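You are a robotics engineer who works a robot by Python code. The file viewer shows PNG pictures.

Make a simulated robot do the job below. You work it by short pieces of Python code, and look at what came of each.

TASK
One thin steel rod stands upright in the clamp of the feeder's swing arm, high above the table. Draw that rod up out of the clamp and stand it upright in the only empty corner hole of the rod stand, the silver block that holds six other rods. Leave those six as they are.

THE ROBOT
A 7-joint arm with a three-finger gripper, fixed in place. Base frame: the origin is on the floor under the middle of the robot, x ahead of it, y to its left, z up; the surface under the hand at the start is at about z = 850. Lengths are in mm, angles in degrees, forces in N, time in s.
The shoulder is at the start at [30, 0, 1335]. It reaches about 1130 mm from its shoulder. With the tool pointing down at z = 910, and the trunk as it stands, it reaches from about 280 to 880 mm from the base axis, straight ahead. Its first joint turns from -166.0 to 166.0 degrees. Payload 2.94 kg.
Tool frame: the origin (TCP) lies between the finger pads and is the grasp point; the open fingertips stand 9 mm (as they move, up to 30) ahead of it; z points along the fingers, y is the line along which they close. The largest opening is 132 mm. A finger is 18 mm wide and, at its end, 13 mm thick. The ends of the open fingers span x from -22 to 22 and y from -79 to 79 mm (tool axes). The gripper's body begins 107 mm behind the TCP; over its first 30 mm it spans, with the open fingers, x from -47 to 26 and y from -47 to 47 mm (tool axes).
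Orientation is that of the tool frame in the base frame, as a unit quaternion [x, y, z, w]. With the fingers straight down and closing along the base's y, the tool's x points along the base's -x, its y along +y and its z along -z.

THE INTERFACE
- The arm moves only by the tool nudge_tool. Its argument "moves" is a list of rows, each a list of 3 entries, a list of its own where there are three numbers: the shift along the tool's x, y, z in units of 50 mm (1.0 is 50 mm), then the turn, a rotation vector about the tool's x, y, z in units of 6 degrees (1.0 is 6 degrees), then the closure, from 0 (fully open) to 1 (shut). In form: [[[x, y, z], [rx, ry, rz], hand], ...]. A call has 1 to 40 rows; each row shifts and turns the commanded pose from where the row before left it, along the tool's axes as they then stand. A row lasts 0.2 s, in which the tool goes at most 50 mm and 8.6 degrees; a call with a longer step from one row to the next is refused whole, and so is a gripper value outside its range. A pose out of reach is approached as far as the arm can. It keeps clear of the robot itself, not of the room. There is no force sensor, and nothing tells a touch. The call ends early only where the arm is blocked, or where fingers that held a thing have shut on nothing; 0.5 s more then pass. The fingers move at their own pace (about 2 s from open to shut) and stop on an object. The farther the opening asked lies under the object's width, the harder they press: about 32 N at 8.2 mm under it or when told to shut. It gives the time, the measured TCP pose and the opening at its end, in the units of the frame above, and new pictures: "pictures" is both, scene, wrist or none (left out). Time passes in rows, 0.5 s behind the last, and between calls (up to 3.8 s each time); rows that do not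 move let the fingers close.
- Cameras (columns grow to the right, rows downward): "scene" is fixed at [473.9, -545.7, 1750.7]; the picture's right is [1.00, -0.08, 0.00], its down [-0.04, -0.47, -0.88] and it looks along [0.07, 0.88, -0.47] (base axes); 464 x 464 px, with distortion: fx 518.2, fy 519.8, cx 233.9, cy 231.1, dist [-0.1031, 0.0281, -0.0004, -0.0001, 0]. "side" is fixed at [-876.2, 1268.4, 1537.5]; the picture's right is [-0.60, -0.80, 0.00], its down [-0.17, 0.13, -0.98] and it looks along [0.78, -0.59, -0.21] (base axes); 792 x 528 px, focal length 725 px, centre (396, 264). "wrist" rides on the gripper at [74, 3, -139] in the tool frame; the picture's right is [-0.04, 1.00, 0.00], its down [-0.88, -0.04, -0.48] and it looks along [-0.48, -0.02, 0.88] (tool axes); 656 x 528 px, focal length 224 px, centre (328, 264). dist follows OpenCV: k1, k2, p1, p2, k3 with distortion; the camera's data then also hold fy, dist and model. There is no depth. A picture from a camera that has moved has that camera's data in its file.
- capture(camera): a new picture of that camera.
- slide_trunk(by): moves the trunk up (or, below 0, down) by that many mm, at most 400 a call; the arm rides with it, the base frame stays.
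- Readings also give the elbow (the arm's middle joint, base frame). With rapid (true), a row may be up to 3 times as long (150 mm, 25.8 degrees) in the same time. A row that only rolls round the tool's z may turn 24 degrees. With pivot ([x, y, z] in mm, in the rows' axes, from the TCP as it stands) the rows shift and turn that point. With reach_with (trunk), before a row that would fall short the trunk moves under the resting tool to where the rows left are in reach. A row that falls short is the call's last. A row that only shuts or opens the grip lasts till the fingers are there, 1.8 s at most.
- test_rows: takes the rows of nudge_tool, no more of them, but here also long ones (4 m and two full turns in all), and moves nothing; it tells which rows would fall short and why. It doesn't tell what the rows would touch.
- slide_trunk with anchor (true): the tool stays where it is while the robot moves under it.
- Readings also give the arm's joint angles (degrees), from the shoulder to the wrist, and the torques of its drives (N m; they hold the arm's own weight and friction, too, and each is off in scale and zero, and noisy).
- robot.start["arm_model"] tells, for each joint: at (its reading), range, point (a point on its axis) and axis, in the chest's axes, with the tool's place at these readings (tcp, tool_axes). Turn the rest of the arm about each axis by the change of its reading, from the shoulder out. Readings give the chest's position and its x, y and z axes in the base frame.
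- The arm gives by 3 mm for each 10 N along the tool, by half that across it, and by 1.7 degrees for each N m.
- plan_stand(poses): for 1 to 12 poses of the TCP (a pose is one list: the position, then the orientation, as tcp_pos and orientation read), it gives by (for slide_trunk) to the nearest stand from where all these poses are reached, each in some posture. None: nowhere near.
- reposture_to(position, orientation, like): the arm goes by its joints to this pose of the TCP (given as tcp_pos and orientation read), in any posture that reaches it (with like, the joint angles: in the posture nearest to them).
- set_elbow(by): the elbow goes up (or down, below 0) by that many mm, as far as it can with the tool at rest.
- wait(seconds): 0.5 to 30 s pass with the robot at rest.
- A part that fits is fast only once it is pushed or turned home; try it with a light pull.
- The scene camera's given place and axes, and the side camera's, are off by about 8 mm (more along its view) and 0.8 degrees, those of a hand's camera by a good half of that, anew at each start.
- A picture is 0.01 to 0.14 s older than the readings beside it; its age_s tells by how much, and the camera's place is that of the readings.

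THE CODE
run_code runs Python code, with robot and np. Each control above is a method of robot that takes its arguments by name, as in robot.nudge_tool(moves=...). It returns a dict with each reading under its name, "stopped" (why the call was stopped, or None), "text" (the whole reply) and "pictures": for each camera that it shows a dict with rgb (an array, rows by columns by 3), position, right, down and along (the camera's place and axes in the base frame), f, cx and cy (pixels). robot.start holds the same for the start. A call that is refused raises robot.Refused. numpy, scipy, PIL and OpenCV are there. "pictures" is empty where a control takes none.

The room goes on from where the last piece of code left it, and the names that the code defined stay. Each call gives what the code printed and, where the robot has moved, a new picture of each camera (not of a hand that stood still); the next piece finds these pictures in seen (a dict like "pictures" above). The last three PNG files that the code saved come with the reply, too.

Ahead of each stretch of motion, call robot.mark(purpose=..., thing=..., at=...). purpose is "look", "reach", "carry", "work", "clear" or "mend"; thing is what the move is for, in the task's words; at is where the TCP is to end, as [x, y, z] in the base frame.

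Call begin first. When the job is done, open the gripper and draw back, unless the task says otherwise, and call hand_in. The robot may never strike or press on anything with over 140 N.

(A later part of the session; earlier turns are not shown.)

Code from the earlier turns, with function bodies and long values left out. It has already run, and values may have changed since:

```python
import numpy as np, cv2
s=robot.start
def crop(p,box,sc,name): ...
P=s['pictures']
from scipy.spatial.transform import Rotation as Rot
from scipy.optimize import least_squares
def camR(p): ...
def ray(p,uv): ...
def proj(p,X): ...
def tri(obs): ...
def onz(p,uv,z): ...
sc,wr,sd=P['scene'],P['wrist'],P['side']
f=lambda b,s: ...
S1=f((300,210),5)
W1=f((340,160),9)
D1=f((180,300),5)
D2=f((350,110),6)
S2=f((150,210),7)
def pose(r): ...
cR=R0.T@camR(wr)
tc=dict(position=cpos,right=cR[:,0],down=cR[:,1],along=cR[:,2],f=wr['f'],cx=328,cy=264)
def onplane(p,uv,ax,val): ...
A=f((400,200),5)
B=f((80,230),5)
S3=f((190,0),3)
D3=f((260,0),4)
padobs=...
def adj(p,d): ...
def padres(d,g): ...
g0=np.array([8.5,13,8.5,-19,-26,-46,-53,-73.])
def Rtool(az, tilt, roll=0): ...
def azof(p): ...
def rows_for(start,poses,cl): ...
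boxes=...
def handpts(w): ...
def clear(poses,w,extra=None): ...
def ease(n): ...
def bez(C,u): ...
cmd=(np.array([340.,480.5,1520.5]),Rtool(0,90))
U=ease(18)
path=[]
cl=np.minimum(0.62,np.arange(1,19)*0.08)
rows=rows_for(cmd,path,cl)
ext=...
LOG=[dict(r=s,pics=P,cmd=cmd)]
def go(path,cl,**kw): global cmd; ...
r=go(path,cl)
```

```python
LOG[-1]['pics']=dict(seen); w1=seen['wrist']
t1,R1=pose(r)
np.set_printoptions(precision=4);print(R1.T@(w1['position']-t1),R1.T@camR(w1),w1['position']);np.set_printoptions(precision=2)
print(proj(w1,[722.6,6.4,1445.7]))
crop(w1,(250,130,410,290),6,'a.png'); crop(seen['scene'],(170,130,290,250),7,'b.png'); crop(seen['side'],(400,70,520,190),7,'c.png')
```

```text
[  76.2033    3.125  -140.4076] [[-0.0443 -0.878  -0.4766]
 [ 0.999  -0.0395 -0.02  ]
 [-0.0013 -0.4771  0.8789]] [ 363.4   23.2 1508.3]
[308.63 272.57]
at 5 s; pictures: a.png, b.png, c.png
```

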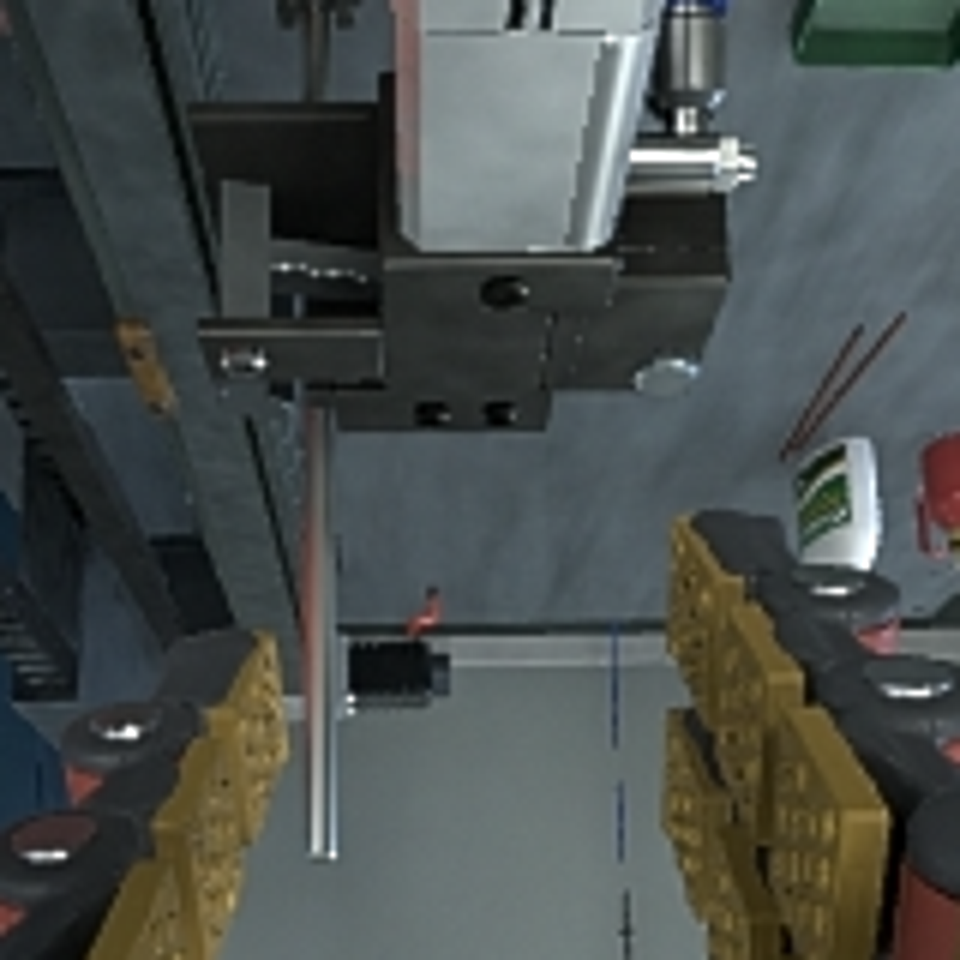

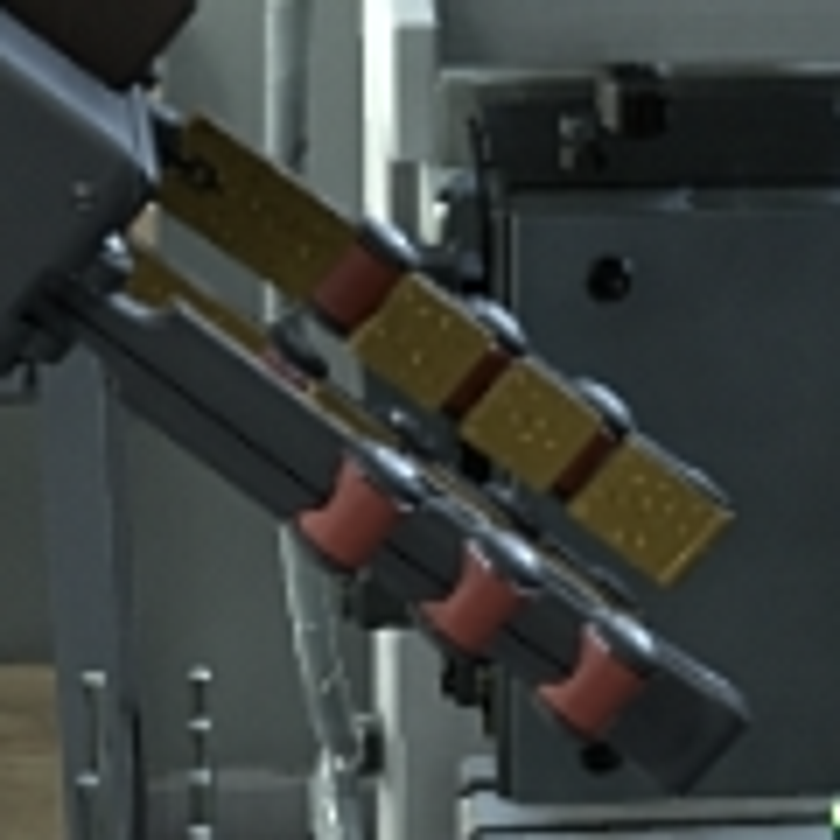

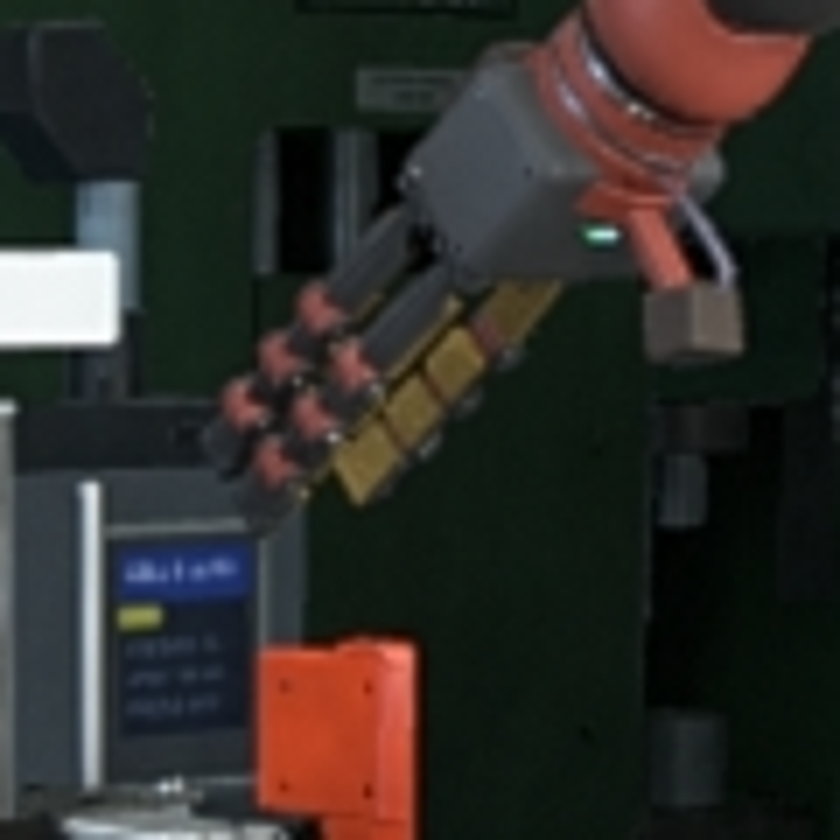

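```python
E=f((250,130),6);F=f((170,130),7);G=f((400,70),7)
def blob(p,uv,rad=4,sign=-1):
    g=p['rgb'].astype(float).mean(2); u,v=uv
    for _ in range(4):
        yy,xx=np.mgrid[:g.shape[0],:g.shape[1]]; d=np.hypot(xx+.5-u,yy+.5-v)
        bg=np.median(g[(d>rad)&(d<rad+1.5)]); w=np.clip(sign*(g-bg),0,None)*(d<=rad); w=np.clip(w-0.15*w.max(),0,None)
        u=((xx+.5)*w).sum()/w.sum(); v=((yy+.5)*w).sum()/w.sum()
    return (u,v)
WP={
'hole':{'sc':S2(252,731),'sd':D1(512,579),0:W1(230,250)},
'hfr':{'sc':S2(361,728),'sd':D1(464,547),0:W1(223,369)},
'hn2':{'sc':S2(256,667),'sd':D1(422,605),0:W1(345,246)},
'hn3':{'sd':D1(329,631),0:W1(466,240)},
'tfr':{'sc':S2(340,272),'sd':D1(443,98),0:W1(327,536)},
'tnl':{'sc':S2(233,119),'sd':D1(205,181),0:W1(812,358)},
'tfl':{'sc':S2(340,114),'sd':D1(160,153),0:W1(788,516)},
'cnr':{'sc':S2(198,766),'sd':D1(579,583),0:W1(170,184)},
'cnl':{'sc':S2(211,524),'sd':D1(212,694),0:W1(652,172)},
'screw':{'sc':S2(107,625),'sd':D1(252,872),0:W1(637,10)},
'rodtop':{'sc':S1(485,133),'sd':D2(376,175),1:E(323,856)},
'cbolt':{'sc':S1(330,558),'sd':D2(447,434),1:E(243,362)},
'cpin':{'sc':S1(260,340),1:E(667,377)},
'b1':{'sc':S1(171,428),1:E(505,291)},'b2':{'sc':S1(360,416),1:E(500,412)},'b3':{'sc':S1(381,453),1:E(431,412)},
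}
for i,(a,b) in enumerate(zip([(201,509),(320,505),(200,579),(316,577),(199,646),(313,643),(198,711),(310,708)],[(511,264),(464,276),(502,219),(458,242),(493,179),(454,210),(485,142),(449,180)])):
    WP['pl%d'%i]={'sc':blob(sc,S3(*a),5),1:blob(w1,b,8 if i%2==0 else 6)}
# hand points: (view, cam, uv, side, finger, edge, j)
HP=[(0,'w',uv,sy,k,e,j) for uv,sy,k,e,j in padobs]
HP+=[(1,'w',E(672,520),1,1,1,0),(1,'w',E(668,640),1,1,-1,0),(1,'w',E(668,713),1,-1,1,0),(1,'w',E(662,825),1,-1,-1,0),(1,'w',E(276,636),-1,0,1,0),(1,'w',E(290,750),-1,0,-1,0),
 (1,'sc',F(730,517),1,-1,-1,0),(1,'sc',F(668,587),1,-1,1,0),(1,'sc',F(630,440),1,-1,-1,1),(1,'sc',F(568,508),1,-1,1,1),(1,'sc',F(412,277),1,-1,-1,5),(1,'sc',F(352,345),1,-1,1,5),
 (1,'sd',G(358,507),-1,0,1,0),(1,'sd',G(333,468),-1,0,-1,0),
 (0,'sd',(275+526/6,728/6),-1,0,-1,0),(0,'sc',(70+450/6,556/6),1,-1,1,0),(0,'sc',(70+503/6,556/6),1,-1,-1,0)]
CP=np.array([74,3,-139.]); CR=Rot.from_matrix((cR+R1.T@camR(w1))/2).as_matrix()
tc=dict(position=CP,right=CR[:,0],down=CR[:,1],along=CR[:,2],f=wr['f'],cx=328,cy=264)
def handpose(i,src):
    L=LOG[i]
    if src=='read': return pose(L['r'])
    w=L['pics']['wrist']; R=Rot.from_matrix(camR(w)@CR.T).as_matrix(); return w['position']-R@CP,R
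def toworld(c,p,R):
    q=dict(c);q['position']=p+R@c['position'];q['right'],q['down'],q['along']=(R@camR(c)).T;return q
def BA(src='read',verbose=True,sp=0.7,sr=0.15):
    views=sorted({k for o in WP.values() for k in o if isinstance(k,int)}|{h[0] for h in HP}); names=list(WP)
    def unpack(x):
        cams={'sc':adj(sc,x[0:6]),'sd':adj(sd,x[6:12]),'w':adj(tc,x[12:18])}; g=x[18:29]; H={}
        for n,i in enumerate(views):
            d=x[29+6*n:35+6*n]; p,R=handpose(i,src); H[i]=(p+d[:3],Rot.from_rotvec(d[3:],degrees=True).as_matrix()@R); cams[i]=toworld(cams['w'],*H[i])
        return cams,g,H,x[29+6*len(views):].reshape(-1,3)
    g0=np.array([8.3,12.8,8.5,-18,-25,-44.5,-51,-71,0.5,20.5,20.])
    def res(x):
        cams,g,H,X=unpack(x); o=[]
        for n,Xn in zip(names,X):
            for k,uv in WP[n].items(): o.append((proj(cams[k],Xn)-uv)/0.4)
        for i,c,uv,sy,k,e,j in HP:
            w=LOG[i]['r']['width']; q=np.array([k*g[1]+e*g[0],sy*(w/2+g[8]),g[2+j]+(0 if w>120 else g[9] if w>30 else g[10])])
            if c!='w': q=H[i][0]+H[i][1]@q
            o.append((proj(cams[c],q)-uv)/0.7)
        o+= [x[0:18]/np.array([6,6,10,.6,.6,.6]*2+[3.5,3.5,6,.4,.4,.4]),(g-g0)/np.array([1,1,.7,3,3,3,3,3,1,1.5,1.5]),x[29:29+6*len(views)]/np.array([sp,sp,sp,sr,sr,sr]*len(views))]
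        return np.concatenate(o)
    x=np.r_[np.zeros(18),g0,np.zeros(6*len(views))]; cams=unpack(np.r_[x,np.zeros(3)])[0]
    x=np.r_[x,np.concatenate([tri([(cams[k],uv) for k,uv in WP[n].items()])[0] for n in names])]
    q=least_squares(res,x,loss='soft_l1',f_scale=2); cams,g,H,X=unpack(q.x)
    sg=np.sqrt(np.diag(np.linalg.inv(q.jac.T@q.jac)))
    if verbose:
        print(src,'cost',q.cost,len(q.fun)-len(q.x)); print(q.x[:18].reshape(3,6),'\n',g,'\n',q.x[29:29+6*len(views)].reshape(-1,6),'wcam',cams['w']['position'])
        for n in ['rodtop','hole','tfr','cbolt','screw']: i=names.index(n); print(n,X[i],sg[29+6*len(views)+3*i:][:3])
    return cams,g,H,dict(zip(names,X))
out=BA('read'); out2=BA('cam')
```

```text
read cost 39.858048710299876 136
[[-3.12 -0.38  0.39  0.26 -1.3   0.12]
 [-0.18 -7.23 -4.44 -0.17  0.53  0.23]
 [-0.78  2.51  8.65  0.68  0.17 -0.44]] 
 [  8.18  12.84   8.28 -17.38 -24.38 -43.45 -50.11 -69.23   0.1   20.6   20.  ] 
 [[ 0.1  -0.01 -0.19 -0.01 -0.11  0.  ]
 [-0.05  0.    0.1  -0.04  0.01  0.04]] wcam [  67.71    1.93 -132.6 ]
rodtop [ 699.43    1.08 1449.35] [1.64 1.08 1.17]
hole [394.58 595.89 905.89] [2.34 2.25 2.92]
tfr [ 438.21  596.1  1106.63] [1.83 1.86 2.19]
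cbolt [ 668.3   -15.92 1334.08] [1.61 1.14 1.46]
screw [325.58 748.32 851.8 ] [2.61 2.66 3.28]
cam cost 40.529262284477 136
[[-5.53  0.15  0.91  0.27 -1.29  0.15]
 [-1.64 -7.39 -6.35 -0.21  0.6   0.19]
 [-0.74  2.5   8.69  0.7   0.16 -0.43]] 
 [  8.18  12.84   8.41 -17.27 -24.27 -43.35 -50.01 -69.14   0.12  20.65  20.  ] 
 [[-0.05 -0.11 -0.27  0.01 -0.14  0.  ]
 [ 0.12  0.08  0.18 -0.04  0.04  0.02]] wcam [  67.7     1.97 -132.55]
rodtop [ 697.29    1.64 1448.58] [1.65 1.08 1.18]
hole [392.42 596.63 905.3 ] [2.37 2.26 2.95]
tfr [ 436.12  596.99 1106.01] [1.85 1.87 2.21]
cbolt [ 666.1   -15.35 1333.3 ] [1.62 1.14 1.47]
screw [323.52 749.07 851.24] [2.64 2.68 3.32]
at 5 s; pictures: none, as the robot has not moved
```

```python
robot.mark(purpose='reach',thing='steel rod in the clamp',at=[645,1,1400])
path=[]
for u in ease(7):
    p=bez([cmd[0],[570,3,1420],[645,1,1400]],u); path.append((p,Rtool(azof(p),40)))
print(clear(path,50))
r=go(path,np.linspace(0.62,0.76,7))
```

```text
{'column': (228, 0), 'head': (110, 0), 'cable': (157, 0), 'clamp': (26, 6), 'orange': (39, 5), 'table': (509, 6), 'black': (144, 6)}
clock: 6.8
tcp_pos: [643.3, 1.0, 1400.3]
orientation: [0.0, 0.906, -0.001, 0.423]
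width: 31.3
joint angles: [0.0, -5.7, 10.7, 119.7, -0.4, 4.9, 0.3]
joint torques: [2.04, -13.67, -16.99, -11.78, -0.24, -1.72, -0.2]
elbow: [67.0, -1.4, 1776.5]
joints allow a turn about the tool's z of: [180.0, -180.0]
trunk travel left (down, up): [-398.0, 142.0]
chest position: [4.7, 1.7, 1333.2]
chest axes: [[1.0, 0.0, -0.0032], [0.0, 1.0, -0.001], [0.0032, 0.001, 1.0]]
cmd [ 645.    1. 1400.] err [-1.7  0.   0.3] [-0.1  -0.05 -0.14]
at 7 s; pictures: scene, wrist, side
```

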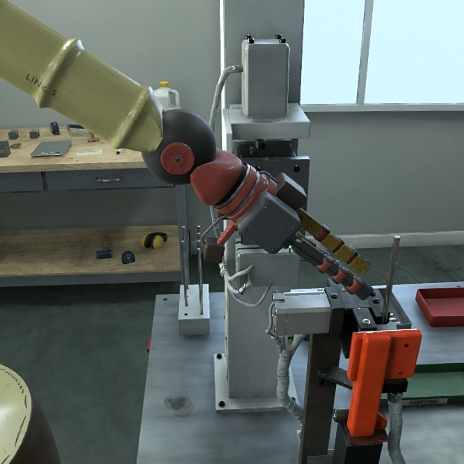

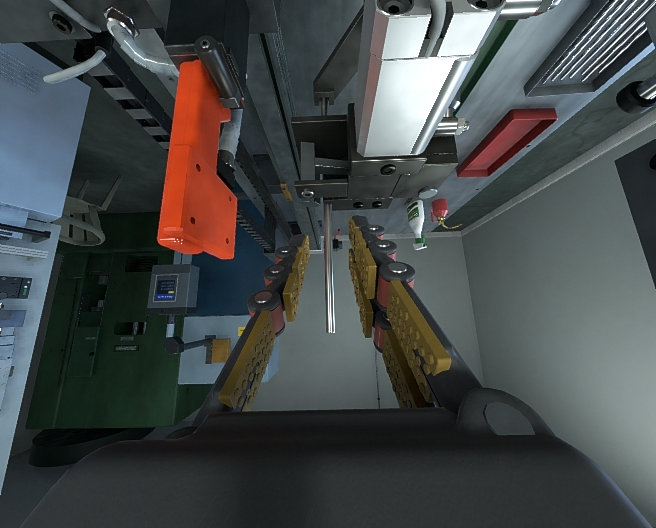

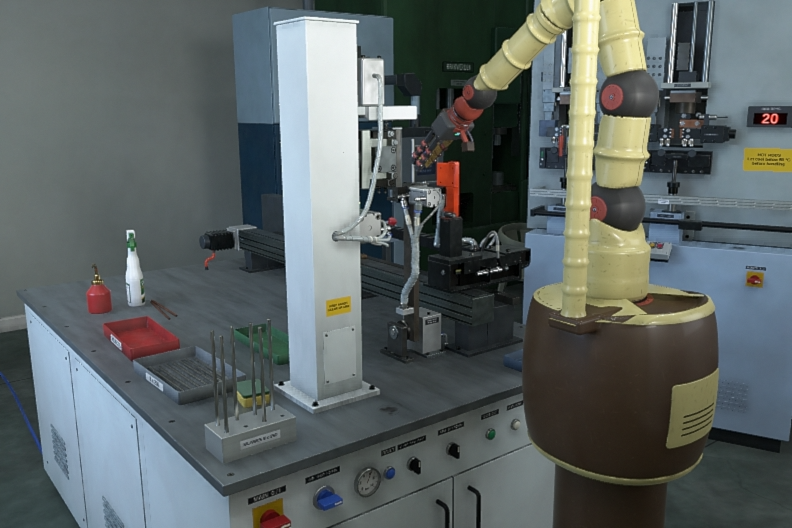

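```python
LOG[-1]['pics']=dict(seen); w2=seen['wrist']
t2,R2=pose(r); print(R2.T@(w2['position']-t2), handpose(2,'cam')[0])
crop(w2,(280,80,450,350),5,'a.png'); crop(seen['scene'],(300,220,420,340),7,'b.png')
cams,g,H,X=out
print(proj(toworld(cams['w'],t2,R2),X['rodtop']))
```

```text
[  75.91    3.31 -140.96] [ 640.57    1.53 1400.07]
[332.08 331.2 ]
at 7 s; pictures: a.png, b.png
```

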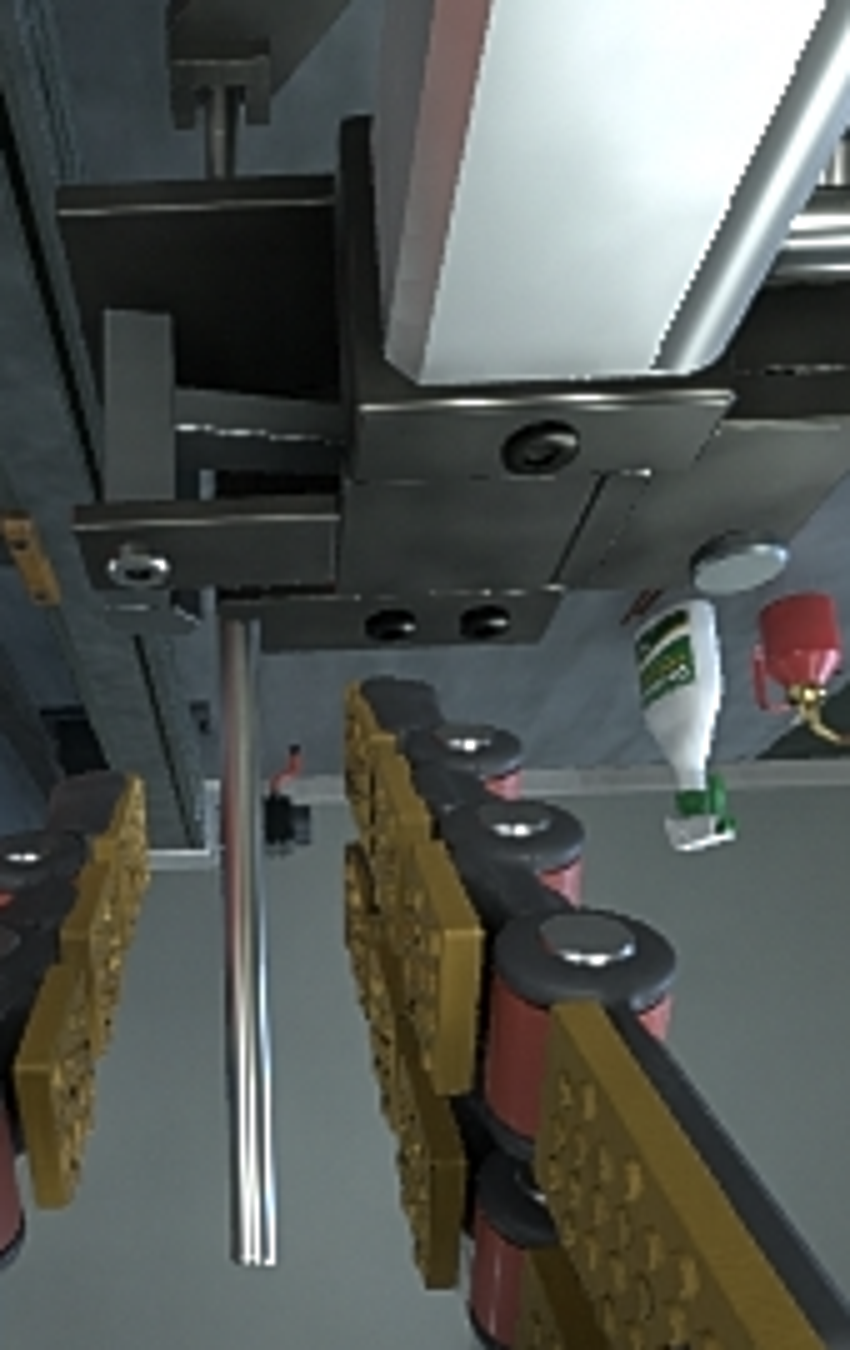

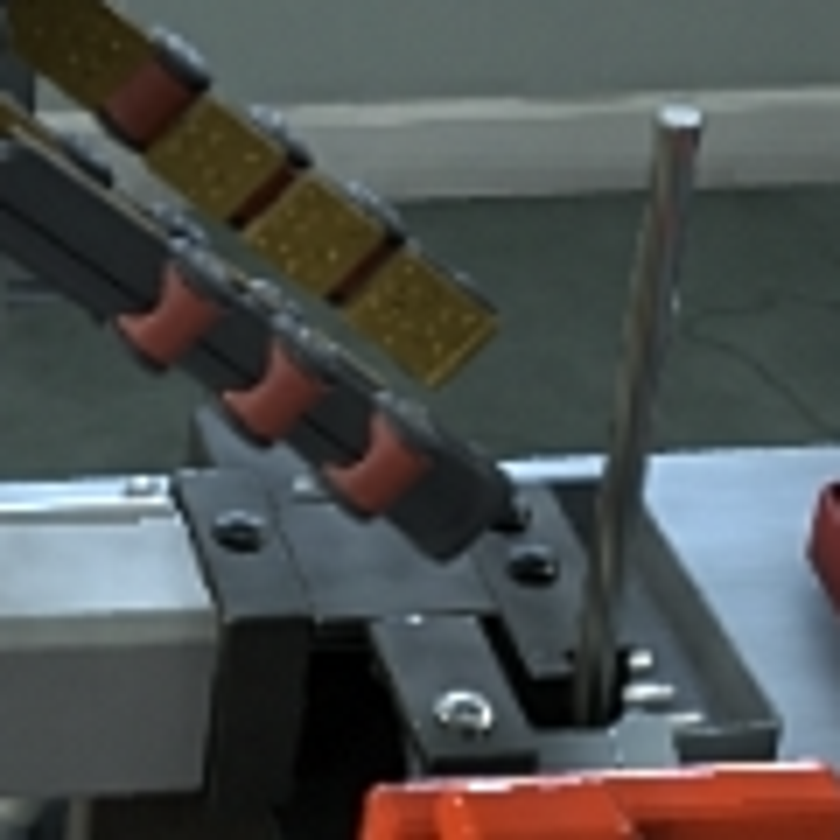

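```python
E2=f((280,80),5);F2=f((300,220),7)
WP['rodtop'][2]=E2(254,1264);WP['cbolt'][2]=E2(139,567);WP['cpin'][2]=E2(740,568);WP['b1'][2]=E2(541,449);WP['b2'][2]=E2(486,623);WP['b3'][2]=E2(391,626)
HP+=[(2,'w',E2(346,685),1,1,1,0),(2,'w',E2(346,797),1,1,-1,0),(2,'w',E2(346,848),1,-1,1,0),(2,'w',E2(346,940),1,-1,-1,0),(2,'w',E2(143,776),-1,0,1,0),(2,'w',E2(150,875),-1,0,-1,0),
(2,'w',E2(447,935),1,1,1,5),(2,'w',E2(438,1092),1,1,-1,5),(2,'w',E2(433,1163),1,-1,1,5),(2,'w',E2(427,1286),1,-1,-1,5),(2,'w',E2(48,1063),-1,0,1,5),(2,'w',E2(68,1205),-1,0,-1,5),
(2,'sc',F2(497,323),1,-1,-1,0),(2,'sc',F2(432,389),1,-1,1,0),(2,'sc',F2(407,249),1,-1,-1,1),(2,'sc',F2(342,311),1,-1,1,1),(2,'sc',F2(207,95),1,-1,-1,5),(2,'sc',F2(143,156),1,-1,1,5)]
for src in('cam','read'):
    out=BA(src); cams,g,H,X=out
    for q in [(254,1255),(247,950),(241,660),(223,170),(222,100),(222,88)]:
        Y=onplane(cams[2],E2(*q),0,X['rodtop'][0]); print(q,Y,H[2][1].T@(Y-H[2][0]))
    print(onplane(cams['sc'],F2(595,700),1,X['rodtop'][1]),onplane(cams['sc'],F2(680,118),1,X['rodtop'][1]))
    print(H[2][0])
```

```text
cam cost 97.08549370106473 184
[[ -5.12  -0.01  -3.51   0.26  -1.29   0.16]
 [  1.44  -5.15 -16.97  -0.19   0.48   0.27]
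 [ -1.44   2.74   6.45   0.82   0.4   -0.41]] 
 [  8.36  12.89   8.44 -17.34 -24.31 -43.74 -50.53 -69.91   1.29  21.56  20.  ] 
 [[-0.07 -0.01  0.08 -0.04 -0.24 -0.  ]
 [ 0.28 -0.14  0.61 -0.08 -0.12 -0.02]
 [-0.09  0.14 -0.85 -0.05  0.11 -0.03]] wcam [  68.59    1.31 -134.64]
rodtop [ 698.49    1.02 1449.54] [1.07 0.68 0.87]
hole [391.91 599.59 902.45] [2.2  2.24 2.67]
tfr [ 435.96  599.55 1104.42] [1.73 1.86 2.02]
cbolt [ 667.45  -15.46 1332.58] [1.1  0.68 1.01]
screw [322.36 753.03 848.18] [2.5  2.69 3.03]
(254, 1255) [ 698.49    0.95 1448.42] [-74.99  -0.98  12.73]
(247, 950) [ 698.49    1.1  1393.87] [-33.25  -0.57  47.84]
(241, 660) [ 698.49    1.39 1335.62] [11.33 -0.01 85.33]
(223, 170) [ 698.49    0.24 1219.44] [100.25  -0.62 160.11]
(222, 100) [ 698.49    0.4  1200.68] [114.61  -0.36 172.18]
(222, 88) [ 698.49    0.47 1197.4 ] [117.12  -0.28 174.29]
[ 700.04    1.02 1320.16] [ 698.95    1.02 1448.24]
[ 640.48    1.67 1399.22]
read cost 96.68441580666864 184
[[ -2.5   -0.14  -4.59   0.27  -1.31   0.12]
 [  3.24  -5.36 -15.27  -0.17   0.39   0.33]
 [ -1.51   2.75   6.3    0.8    0.42  -0.42]] 
 [  8.36  12.9    8.3  -17.46 -24.44 -43.87 -50.66 -70.04   1.3   21.56  20.  ] 
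 [[ 0.1   0.11  0.18 -0.05 -0.22 -0.  ]
 [ 0.23 -0.21  0.39 -0.06 -0.15 -0.  ]
 [-0.23  0.12 -0.73 -0.09  0.11 -0.02]] wcam [  68.65    1.25 -134.77]
rodtop [ 700.99    0.36 1450.07] [1.08 0.69 0.85]
hole [394.19 599.02 902.9 ] [2.17 2.23 2.65]
tfr [ 438.15  598.8  1104.97] [1.72 1.86 2.01]
cbolt [ 670.    -15.99 1333.02] [1.1  0.69 0.98]
screw [324.5  752.5  848.64] [2.47 2.68 3.02]
(254, 1255) [ 700.99    0.26 1448.92] [-75.04  -0.95  12.59]
(247, 950) [ 700.99    0.48 1394.35] [-33.28  -0.55  47.7 ]
(241, 660) [ 700.99    0.84 1336.11] [11.3   0.01 85.18]
(223, 170) [ 700.99   -0.16 1220.  ] [100.18  -0.61 159.9 ]
(222, 100) [ 700.99    0.03 1201.25] [114.53  -0.36 171.96]
(222, 88) [ 700.99    0.1  1197.98] [117.03  -0.27 174.06]
[ 702.56    0.36 1320.77] [ 701.43    0.36 1448.9 ]
[ 643.07    1.12 1399.57]
at 7 s; pictures: none, as the robot has not moved
```

```python
tgt=cmd[0]+[45.4,-0.6,-2]
robot.mark(purpose='reach',thing='steel rod in the clamp',at=tgt.tolist())
path=[(bez([cmd[0],tgt],u),Rtool(azof(tgt),40)) for u in ease(4)]
path+= [path[-1]]*2
r=go(path,[0.76,0.78,0.81,0.84,0.84,1.0])
```

```text
clock: 8.9
tcp_pos: [689.5, -1.0, 1399.2]
orientation: [0.0, 0.907, 0.001, 0.421]
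width: 7.8
joint angles: [0.3, 0.1, 10.6, 113.2, 3.4, 6.2, -3.4]
joint torques: [1.83, -16.89, -18.7, -13.02, -0.16, -1.88, -0.2]
elbow: [112.0, -1.5, 1771.6]
joints allow a turn about the tool's z of: [180.0, -180.0]
trunk travel left (down, up): [-398.0, 142.0]
chest position: [4.7, 1.2, 1333.8]
chest axes: [[1.0, 0.0, -0.0037], [0.0, 1.0, -0.001], [0.0037, 0.001, 1.0]]
cmd [ 690.4    0.4 1398. ] err [-0.9 -1.4  1.2] [0.1  0.2  0.01]
at 9 s; pictures: scene, wrist, side
```

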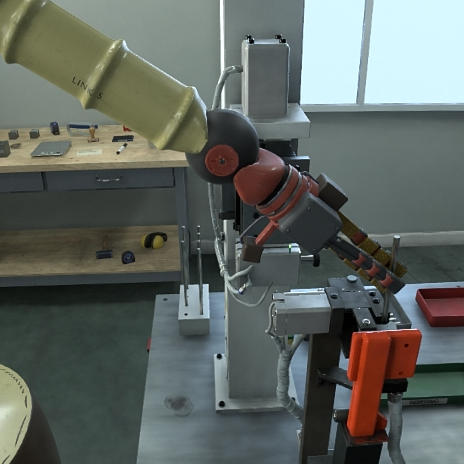

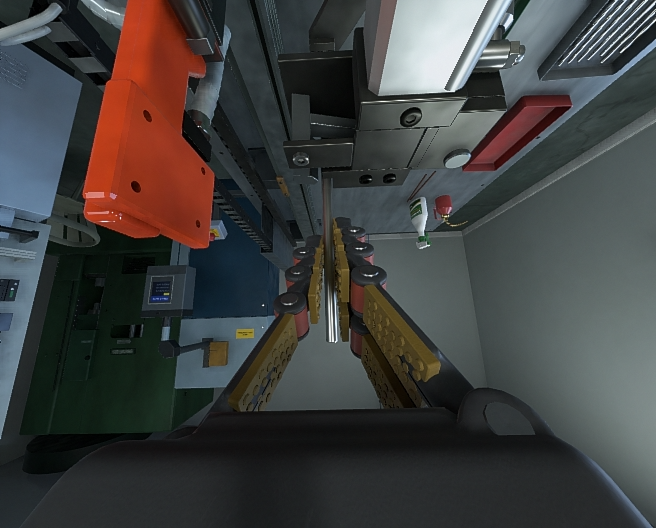

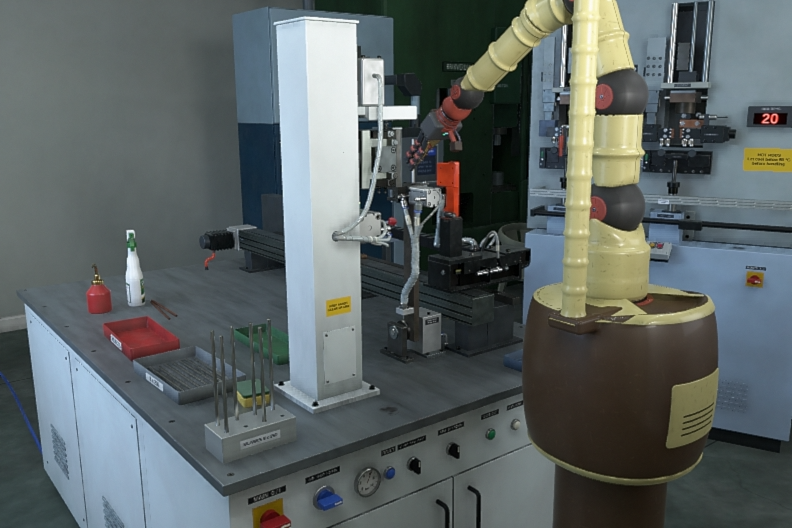

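```python
LOG[-1]['pics']=dict(seen); w3=seen['wrist']
t3,R3=pose(r); print(R3.T@(w3['position']-t3), handpose(3,'cam')[0])
crop(w3,(270,20,480,360),4,'a.png'); crop(seen['scene'],(320,220,440,340),7,'b.png')
```

```text
[  75.35    3.89 -140.43] [ 687.44   -0.06 1398.67]
at 9 s; pictures: a.png, b.png
```

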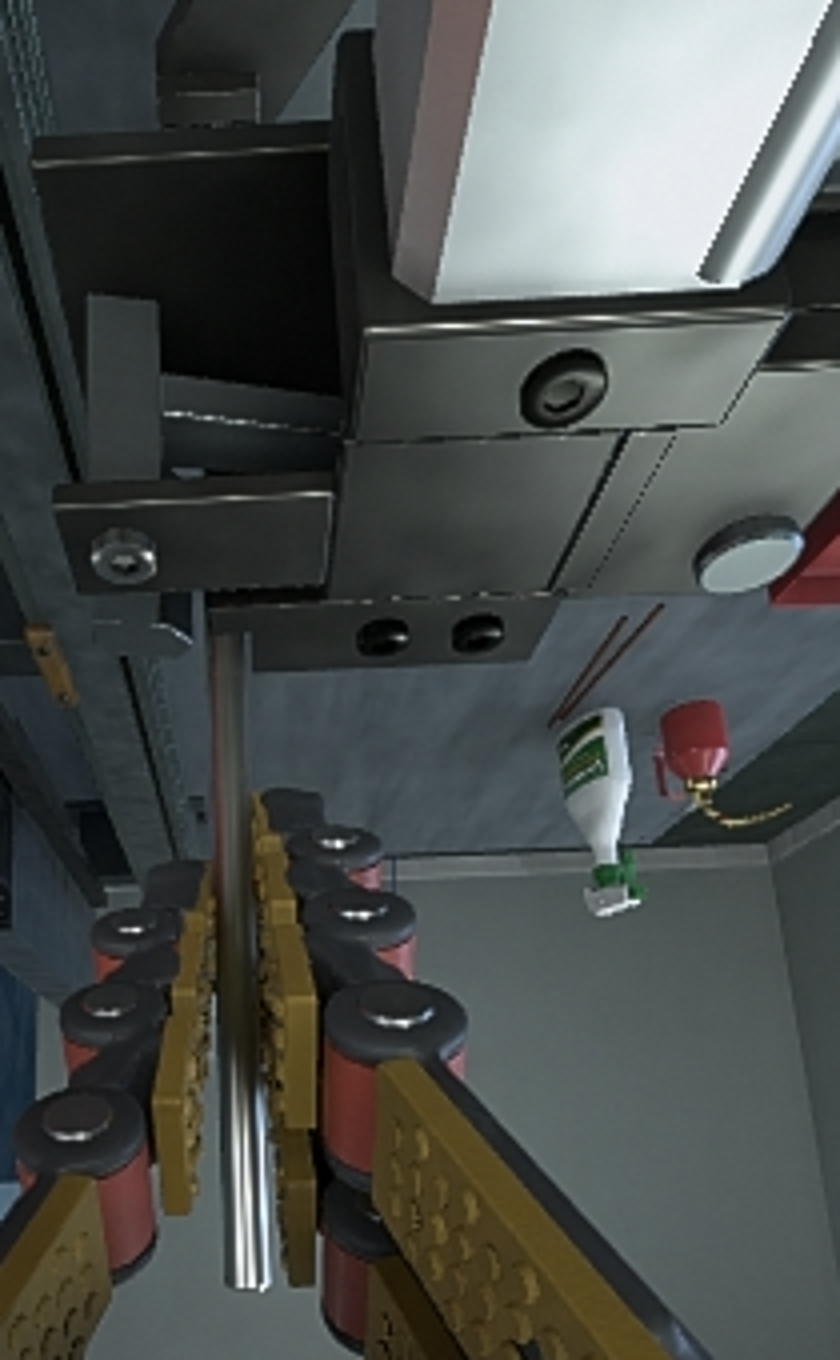

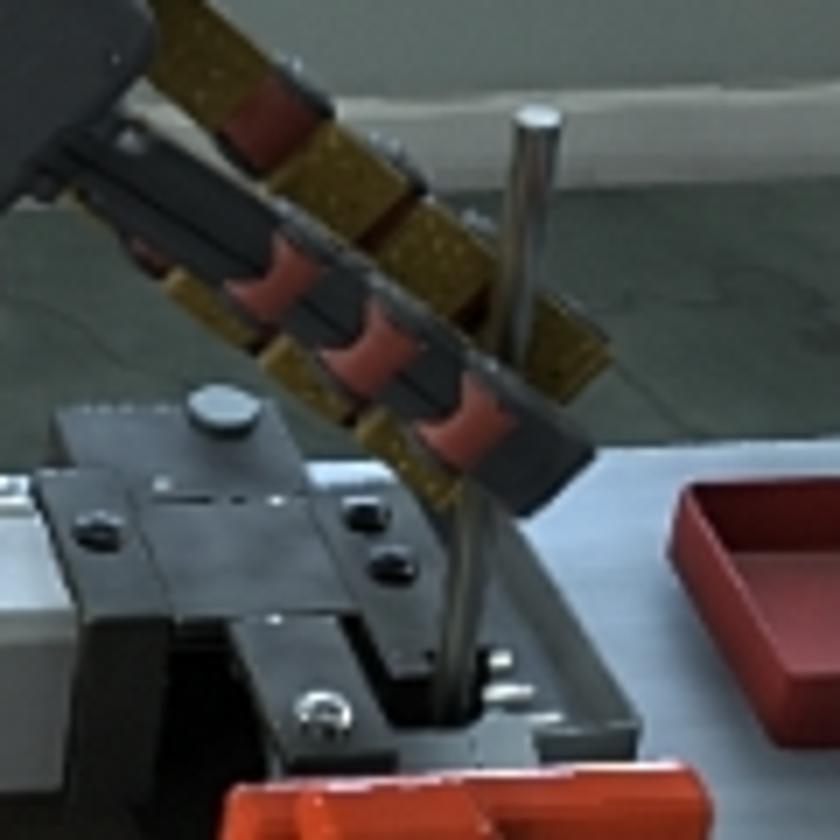

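```python
E3=f((270,20),4)
WP['rodtop'][3]=E3(249,1289);WP['cbolt'][3]=E3(124,562);WP['cpin'][3]=E3(751,561);WP['b1'][3]=E3(564,389);WP['b2'][3]=E3(478,634);WP['b3'][3]=E3(382,638)
top=cmd[0]+[0,0,170]
robot.mark(purpose='work',thing='steel rod, drawn up out of the clamp',at=top.tolist())
path=[(cmd[0]+[0,0,35*u],cmd[1]) for u in ease(6)]
r=go(path,1.0)
```

```text
clock: 10.5
tcp_pos: [689.8, 0.3, 1434.8]
orientation: [0.0, 0.906, 0.001, 0.424]
width: 7.8
joint angles: [0.1, -1.0, 8.8, 111.4, 1.0, 10.5, -1.0]
joint torques: [1.84, -17.33, -19.01, -13.9, -0.09, -1.96, -0.27]
elbow: [97.2, 0.3, 1771.9]
joints allow a turn about the tool's z of: [180.0, -170.0]
trunk travel left (down, up): [-398.0, 142.0]
chest position: [4.7, 1.2, 1333.8]
chest axes: [[1.0, 0.0, -0.0037], [0.0, 1.0, -0.001], [0.0037, 0.001, 1.0]]
cmd [ 690.4    0.4 1433. ] err [-0.6 -0.1  1.8] [ 0.1  -0.16  0.01]
at 11 s; pictures: scene, wrist, side
```

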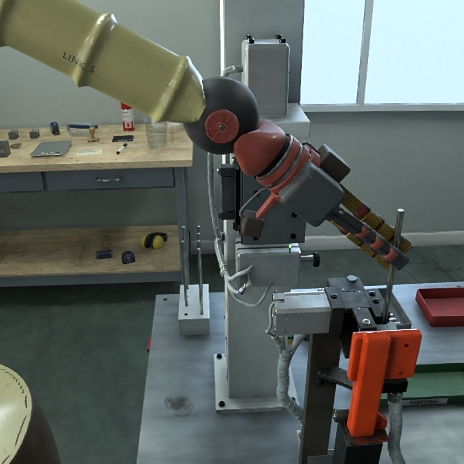

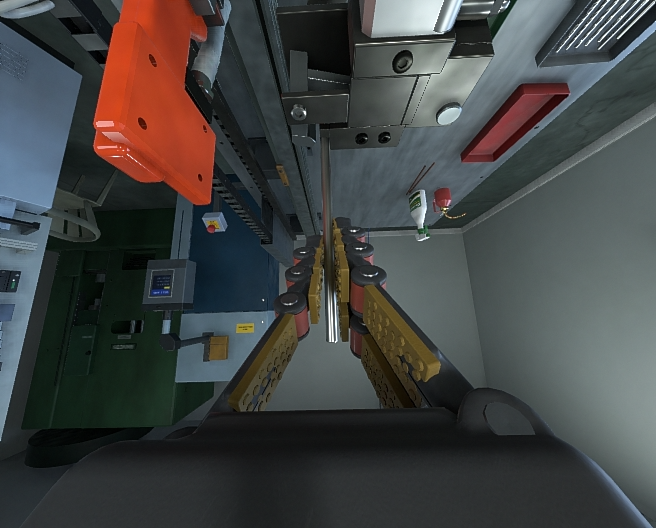

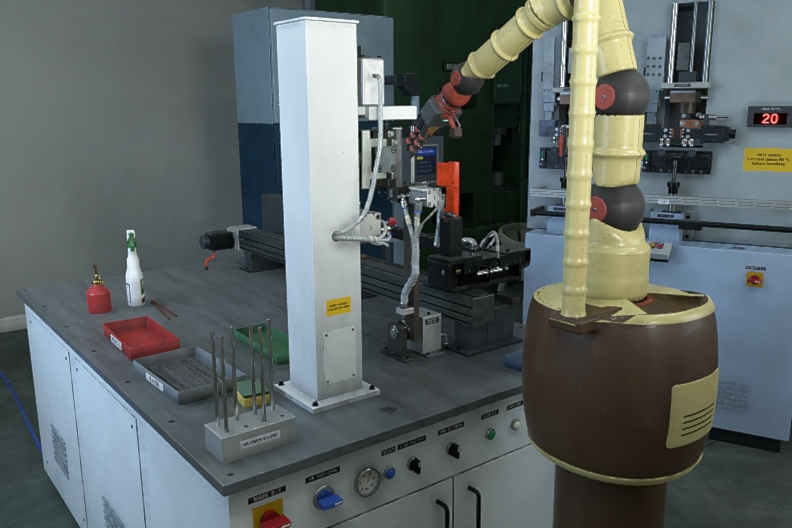

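```python
LOG[-1]['pics']=dict(seen)
path=[(bez([cmd[0],top],u),cmd[1]) for u in ease(11)]
r=go(path,1.0)
```

```text
clock: 13.0
tcp_pos: [689.5, -0.1, 1569.5]
orientation: [0.0, 0.907, 0.001, 0.422]
width: 7.8
joint angles: [0.3, -1.8, 2.1, 100.7, 0.6, 29.0, -0.6]
joint torques: [2.65, -16.42, -17.69, -14.24, -0.11, -2.04, -0.24]
elbow: [67.1, -1.7, 1781.1]
joints allow a turn about the tool's z of: [170.0, -170.0]
trunk travel left (down, up): [-398.0, 142.0]
chest position: [4.4, 1.2, 1333.8]
chest axes: [[1.0, 0.0, -0.0034], [0.0, 1.0, -0.001], [0.0034, 0.001, 1.0]]
cmd [ 690.4    0.4 1568. ] err [-0.9 -0.5  1.5] [0.1  0.1  0.01]
at 13 s; pictures: scene, wrist, side
```

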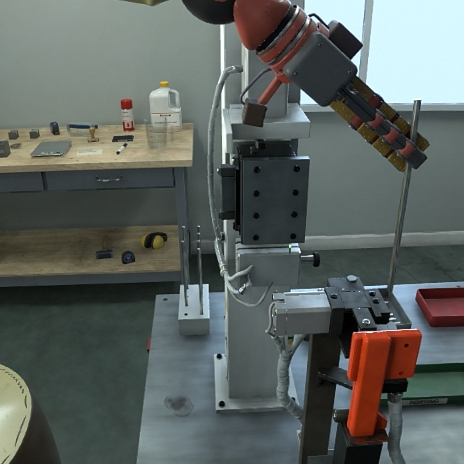

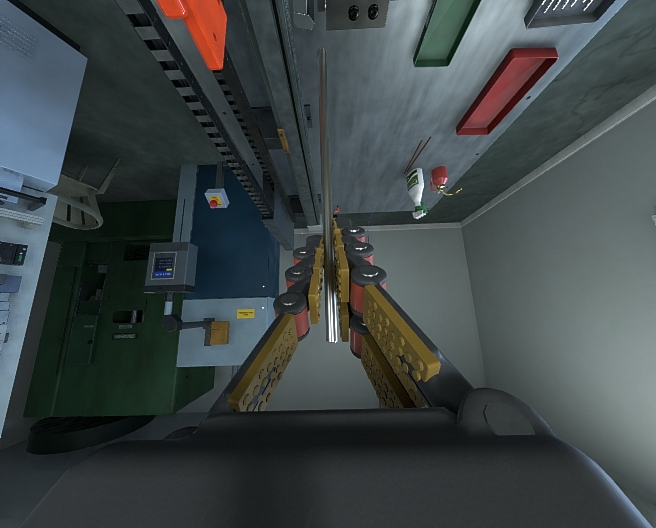

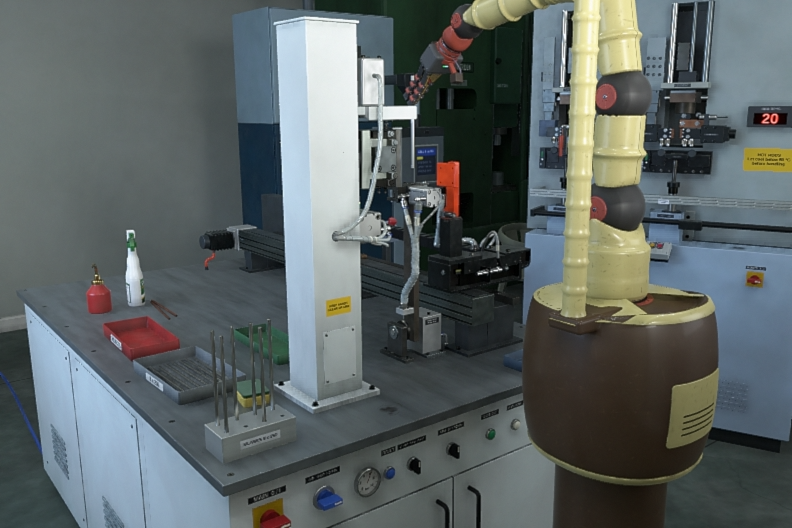

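```python
LOG[-1]['pics']=dict(seen); w5=seen['wrist']; print(len(LOG))
out=BA('read'); cams,g,H,X=out
crop(w5,(290,0,390,90),9,'a.png'); crop(seen['scene'],(360,85,450,320),5,'b.png'); crop(seen['side'],(385,60,445,195),8,'c.png')
p3,Q3=H[3]
rod_top=Q3.T@(X['rodtop']-p3); rod_dir=Q3.T@np.array([0,0,-1.]); rod_tip=rod_top+250*rod_dir
print(rod_top,rod_tip,proj(cams['w'],rod_tip))
t5,R5=pose(r)
for k in('sc','sd'): print(k,proj(cams[k],t5+R5@rod_tip),proj(cams[k],t5+R5@rod_top))
```

```text
6
read cost 101.99456802254065 196
[[ -2.35  -0.55  -4.28   0.26  -1.31   0.07]
 [  2.69  -4.36 -13.16  -0.11   0.42   0.31]
 [ -1.28   2.6    6.41   0.74   0.34  -0.41]] 
 [  8.36  12.9    8.29 -17.4  -24.37 -43.79 -50.57 -69.94   1.28  21.54  20.  ] 
 [[ 0.05  0.07  0.18 -0.05 -0.21  0.01]
 [ 0.26 -0.38  0.78 -0.09 -0.2  -0.01]
 [-0.31 -0.26 -0.   -0.12  0.07 -0.  ]
 [ 0.08  0.63 -1.27  0.05  0.01 -0.08]] wcam [  68.72    1.48 -134.6 ]
rodtop [ 700.74   -0.15 1450.94] [0.96 0.54 0.72]
hole [394.56 598.04 903.63] [2.11 2.17 2.53]
tfr [ 438.31  598.   1105.49] [1.67 1.81 1.93]
cbolt [ 670.2   -16.4  1334.02] [1.   0.55 0.87]
screw [325.01 751.31 849.3 ] [2.4  2.61 2.88]
[-47.68   0.37 -25.7 ] [143.24  -0.31 135.69] [322.67  53.91]
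sc [388.99 288.81] [416.42  97.2 ]
sd [412.76 167.96] [412.91  75.49]
at 13 s; pictures: a.png, b.png, c.png
```

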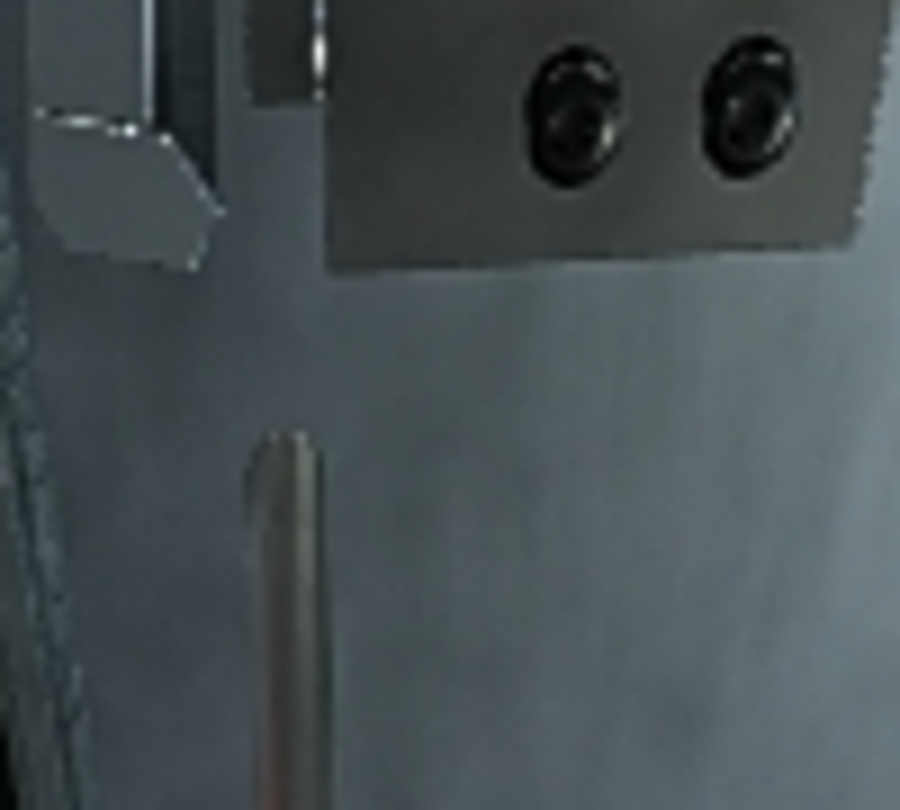

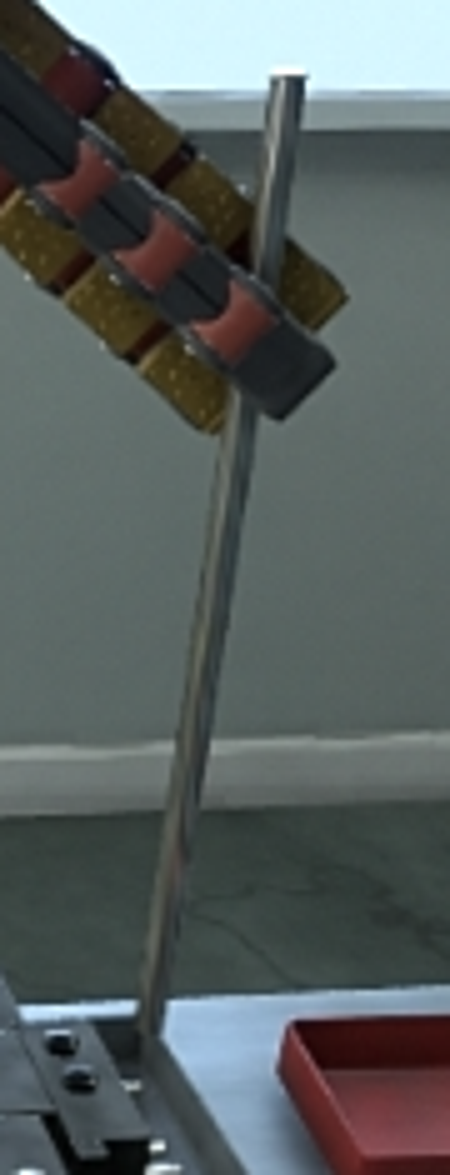

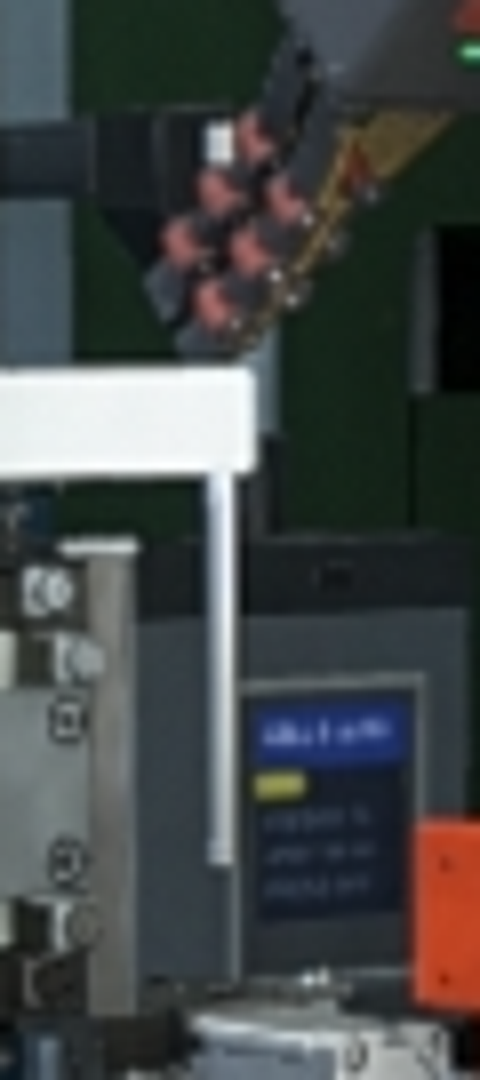

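```python
C=cams
for n,o in {'shelf':[(C['sc'],S3(127,365)),(C[1],(537,306+55))],'plate':[(C['sc'],S3(160,477)),(C['sd'],D3(567,513))],'cable':[(C['sc'],S3(58,560)),(C['sd'],D3(480,560))],'cyl':[(C['sc'],S3(255,905)),(C['sd'],D3(725,757))],'colb1':[(C['sc'],(222,403)),(C['sd'],(372,386)),(C[0],(280,213))],'colb2':[(C['sc'],(220,356)),(C['sd'],(315,404)),(C[0],(326,211))],'grommet':[(C['sc'],S3(97,710)),(C['sd'],D3(303,945)),(C[0],(287,270))]}.items(): print(n,tri(o))
boxes={'column':([478,295,840],[640,470,1760]),'head':([497,170,1200],[650,320,1660]),'cable':([462,220,1120],[520,420,1620]),
 'clamp':([530,-35,840],[730,110,1345]),'orange':([615,-115,1100],[715,-80,1385]),'table':([300,-900,700],[1500,790,855]),'black':([470,-300,840],[800,-30,1220]),
 'stand':([372,576,850],[460,750,905]),'rodsA':([390,637,900],[443,735,1108]),'rodsB':([433,594,900],[443,735,1108])}
rodpts=np.array([rod_top+(rod_tip-rod_top)*u for u in np.linspace(0,1,11)])
AZ=68; Rs=Rtool(AZ,40)
hole=X['hole'].copy(); fw=np.array([np.cos(np.radians(AZ)),np.sin(np.radians(AZ)),0])
end=hole+[0,0,55]-35*np.array([.6,.8,0])-Rs@rod_tip; print(end)
Cb=[cmd[0],[400,-20,1590],[330,60,1580],[330,300,1380],[320,480,1230],end]
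uu=np.linspace(0,1,400); pts=np.array([bez(Cb,u) for u in uu]); L=np.r_[0,np.cumsum(np.linalg.norm(np.diff(pts,axis=0),axis=1))]; print(L[-1])
path=[]
for u in ease(30):
    p=bez(Cb,np.interp(u*L[-1],L,uu)); k=np.clip((u-0.78)/0.22,0,1)
    path.append((p,Rtool(azof(p)+k*(AZ-azof(end)),40)))
print(np.array([p for p,_ in path]))
rows=rows_for(cmd,path,1.0)
print(max(np.linalg.norm(r[0]) for r in rows),max(np.linalg.norm(r[1])*6 for r in rows))
print(clear(path,8,rodpts))
print(robot.test_rows(moves=rows_for(cmd,path+[(hole+[0,0,-50]-Rs@rod_tip,Rs)],1.0))['text'])
```

```text
shelf (array([ 509.54,  155.44, 1548.2 ]), [array([2.6, 5.1]), array([11.7, 13.6])])
plate (array([ 522.33,  178.53, 1490.65]), [array([-0.2,  1. ]), array([-0.3, -0.5])])
cable (array([ 479.08,  259.39, 1442.62]), [array([  4.4, -15. ]), array([5.4, 9.9])])
cyl (array([ 552.11,   29.35, 1332.9 ]), [array([-2.2,  4.2]), array([-1.7, -1.8])])
colb1 (array([479.1 , 304.59, 869.15]), [array([-0.9, -0.5]), array([0.2, 0.8]), array([-0.1,  0.9])])
colb2 (array([478.98, 467.74, 865.58]), [array([-1.2, -0.2]), array([0.1, 0.7]), array([-0.1,  1.1])])
grommet (array([ 494.66,  390.01, 1250.98]), [array([ 0.4, -0.4]), array([0.3, 0.3]), array([ 0.1, -0.2])])
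[ 368.82  559.15 1155.58]
943.2934715675368
[[ 680.28   -0.27 1568.76]
 [ 665.77   -1.07 1569.81]
 [ 647.17   -1.79 1571.08]
 [ 624.79   -2.13 1572.42]
 [ 598.94   -1.64 1573.64]
 [ 569.98    0.28 1574.38]
 [ 538.42    4.54 1574.07]
 [ 505.05   12.39 1571.82]
 [ 471.33   25.34 1566.4 ]
 [ 439.57   44.53 1556.58]
 [ 412.24   69.73 1541.94]
 [ 390.49   99.32 1523.17]
 [ 373.94  131.5  1501.45]
 [ 361.59  165.01 1477.76]
 [ 352.48  199.06 1452.83]
 [ 345.87  233.13 1427.14]
 [ 341.23  266.87 1401.12]
 [ 338.17  299.98 1375.07]
 [ 336.42  332.19 1349.29]
 [ 335.79  363.26 1324.05]
 [ 336.14  392.96 1299.6 ]
 [ 337.39  421.04 1276.2 ]
 [ 339.48  447.27 1254.08]
 [ 342.36  471.41 1233.48]
 [ 345.99  493.21 1214.66]
 [ 350.29  512.42 1197.85]
 [ 355.1   528.8  1183.31]
 [ 360.13  542.15 1171.28]
 [ 364.91  552.28 1161.98]
 [ 368.82  559.15 1155.58]]
0.8635424810355858 5.53245817961492
{'column': (85, 29), 'head': (86, 11), 'cable': (70, 14), 'clamp': (27, 0), 'orange': (78, 3), 'table': (104, 29), 'black': (155, 0), 'stand': (54, 29), 'rodsA': (63, 29), 'rodsB': (55, 29)}
every row is in reach
at 13 s; pictures: scene, wrist, side
```

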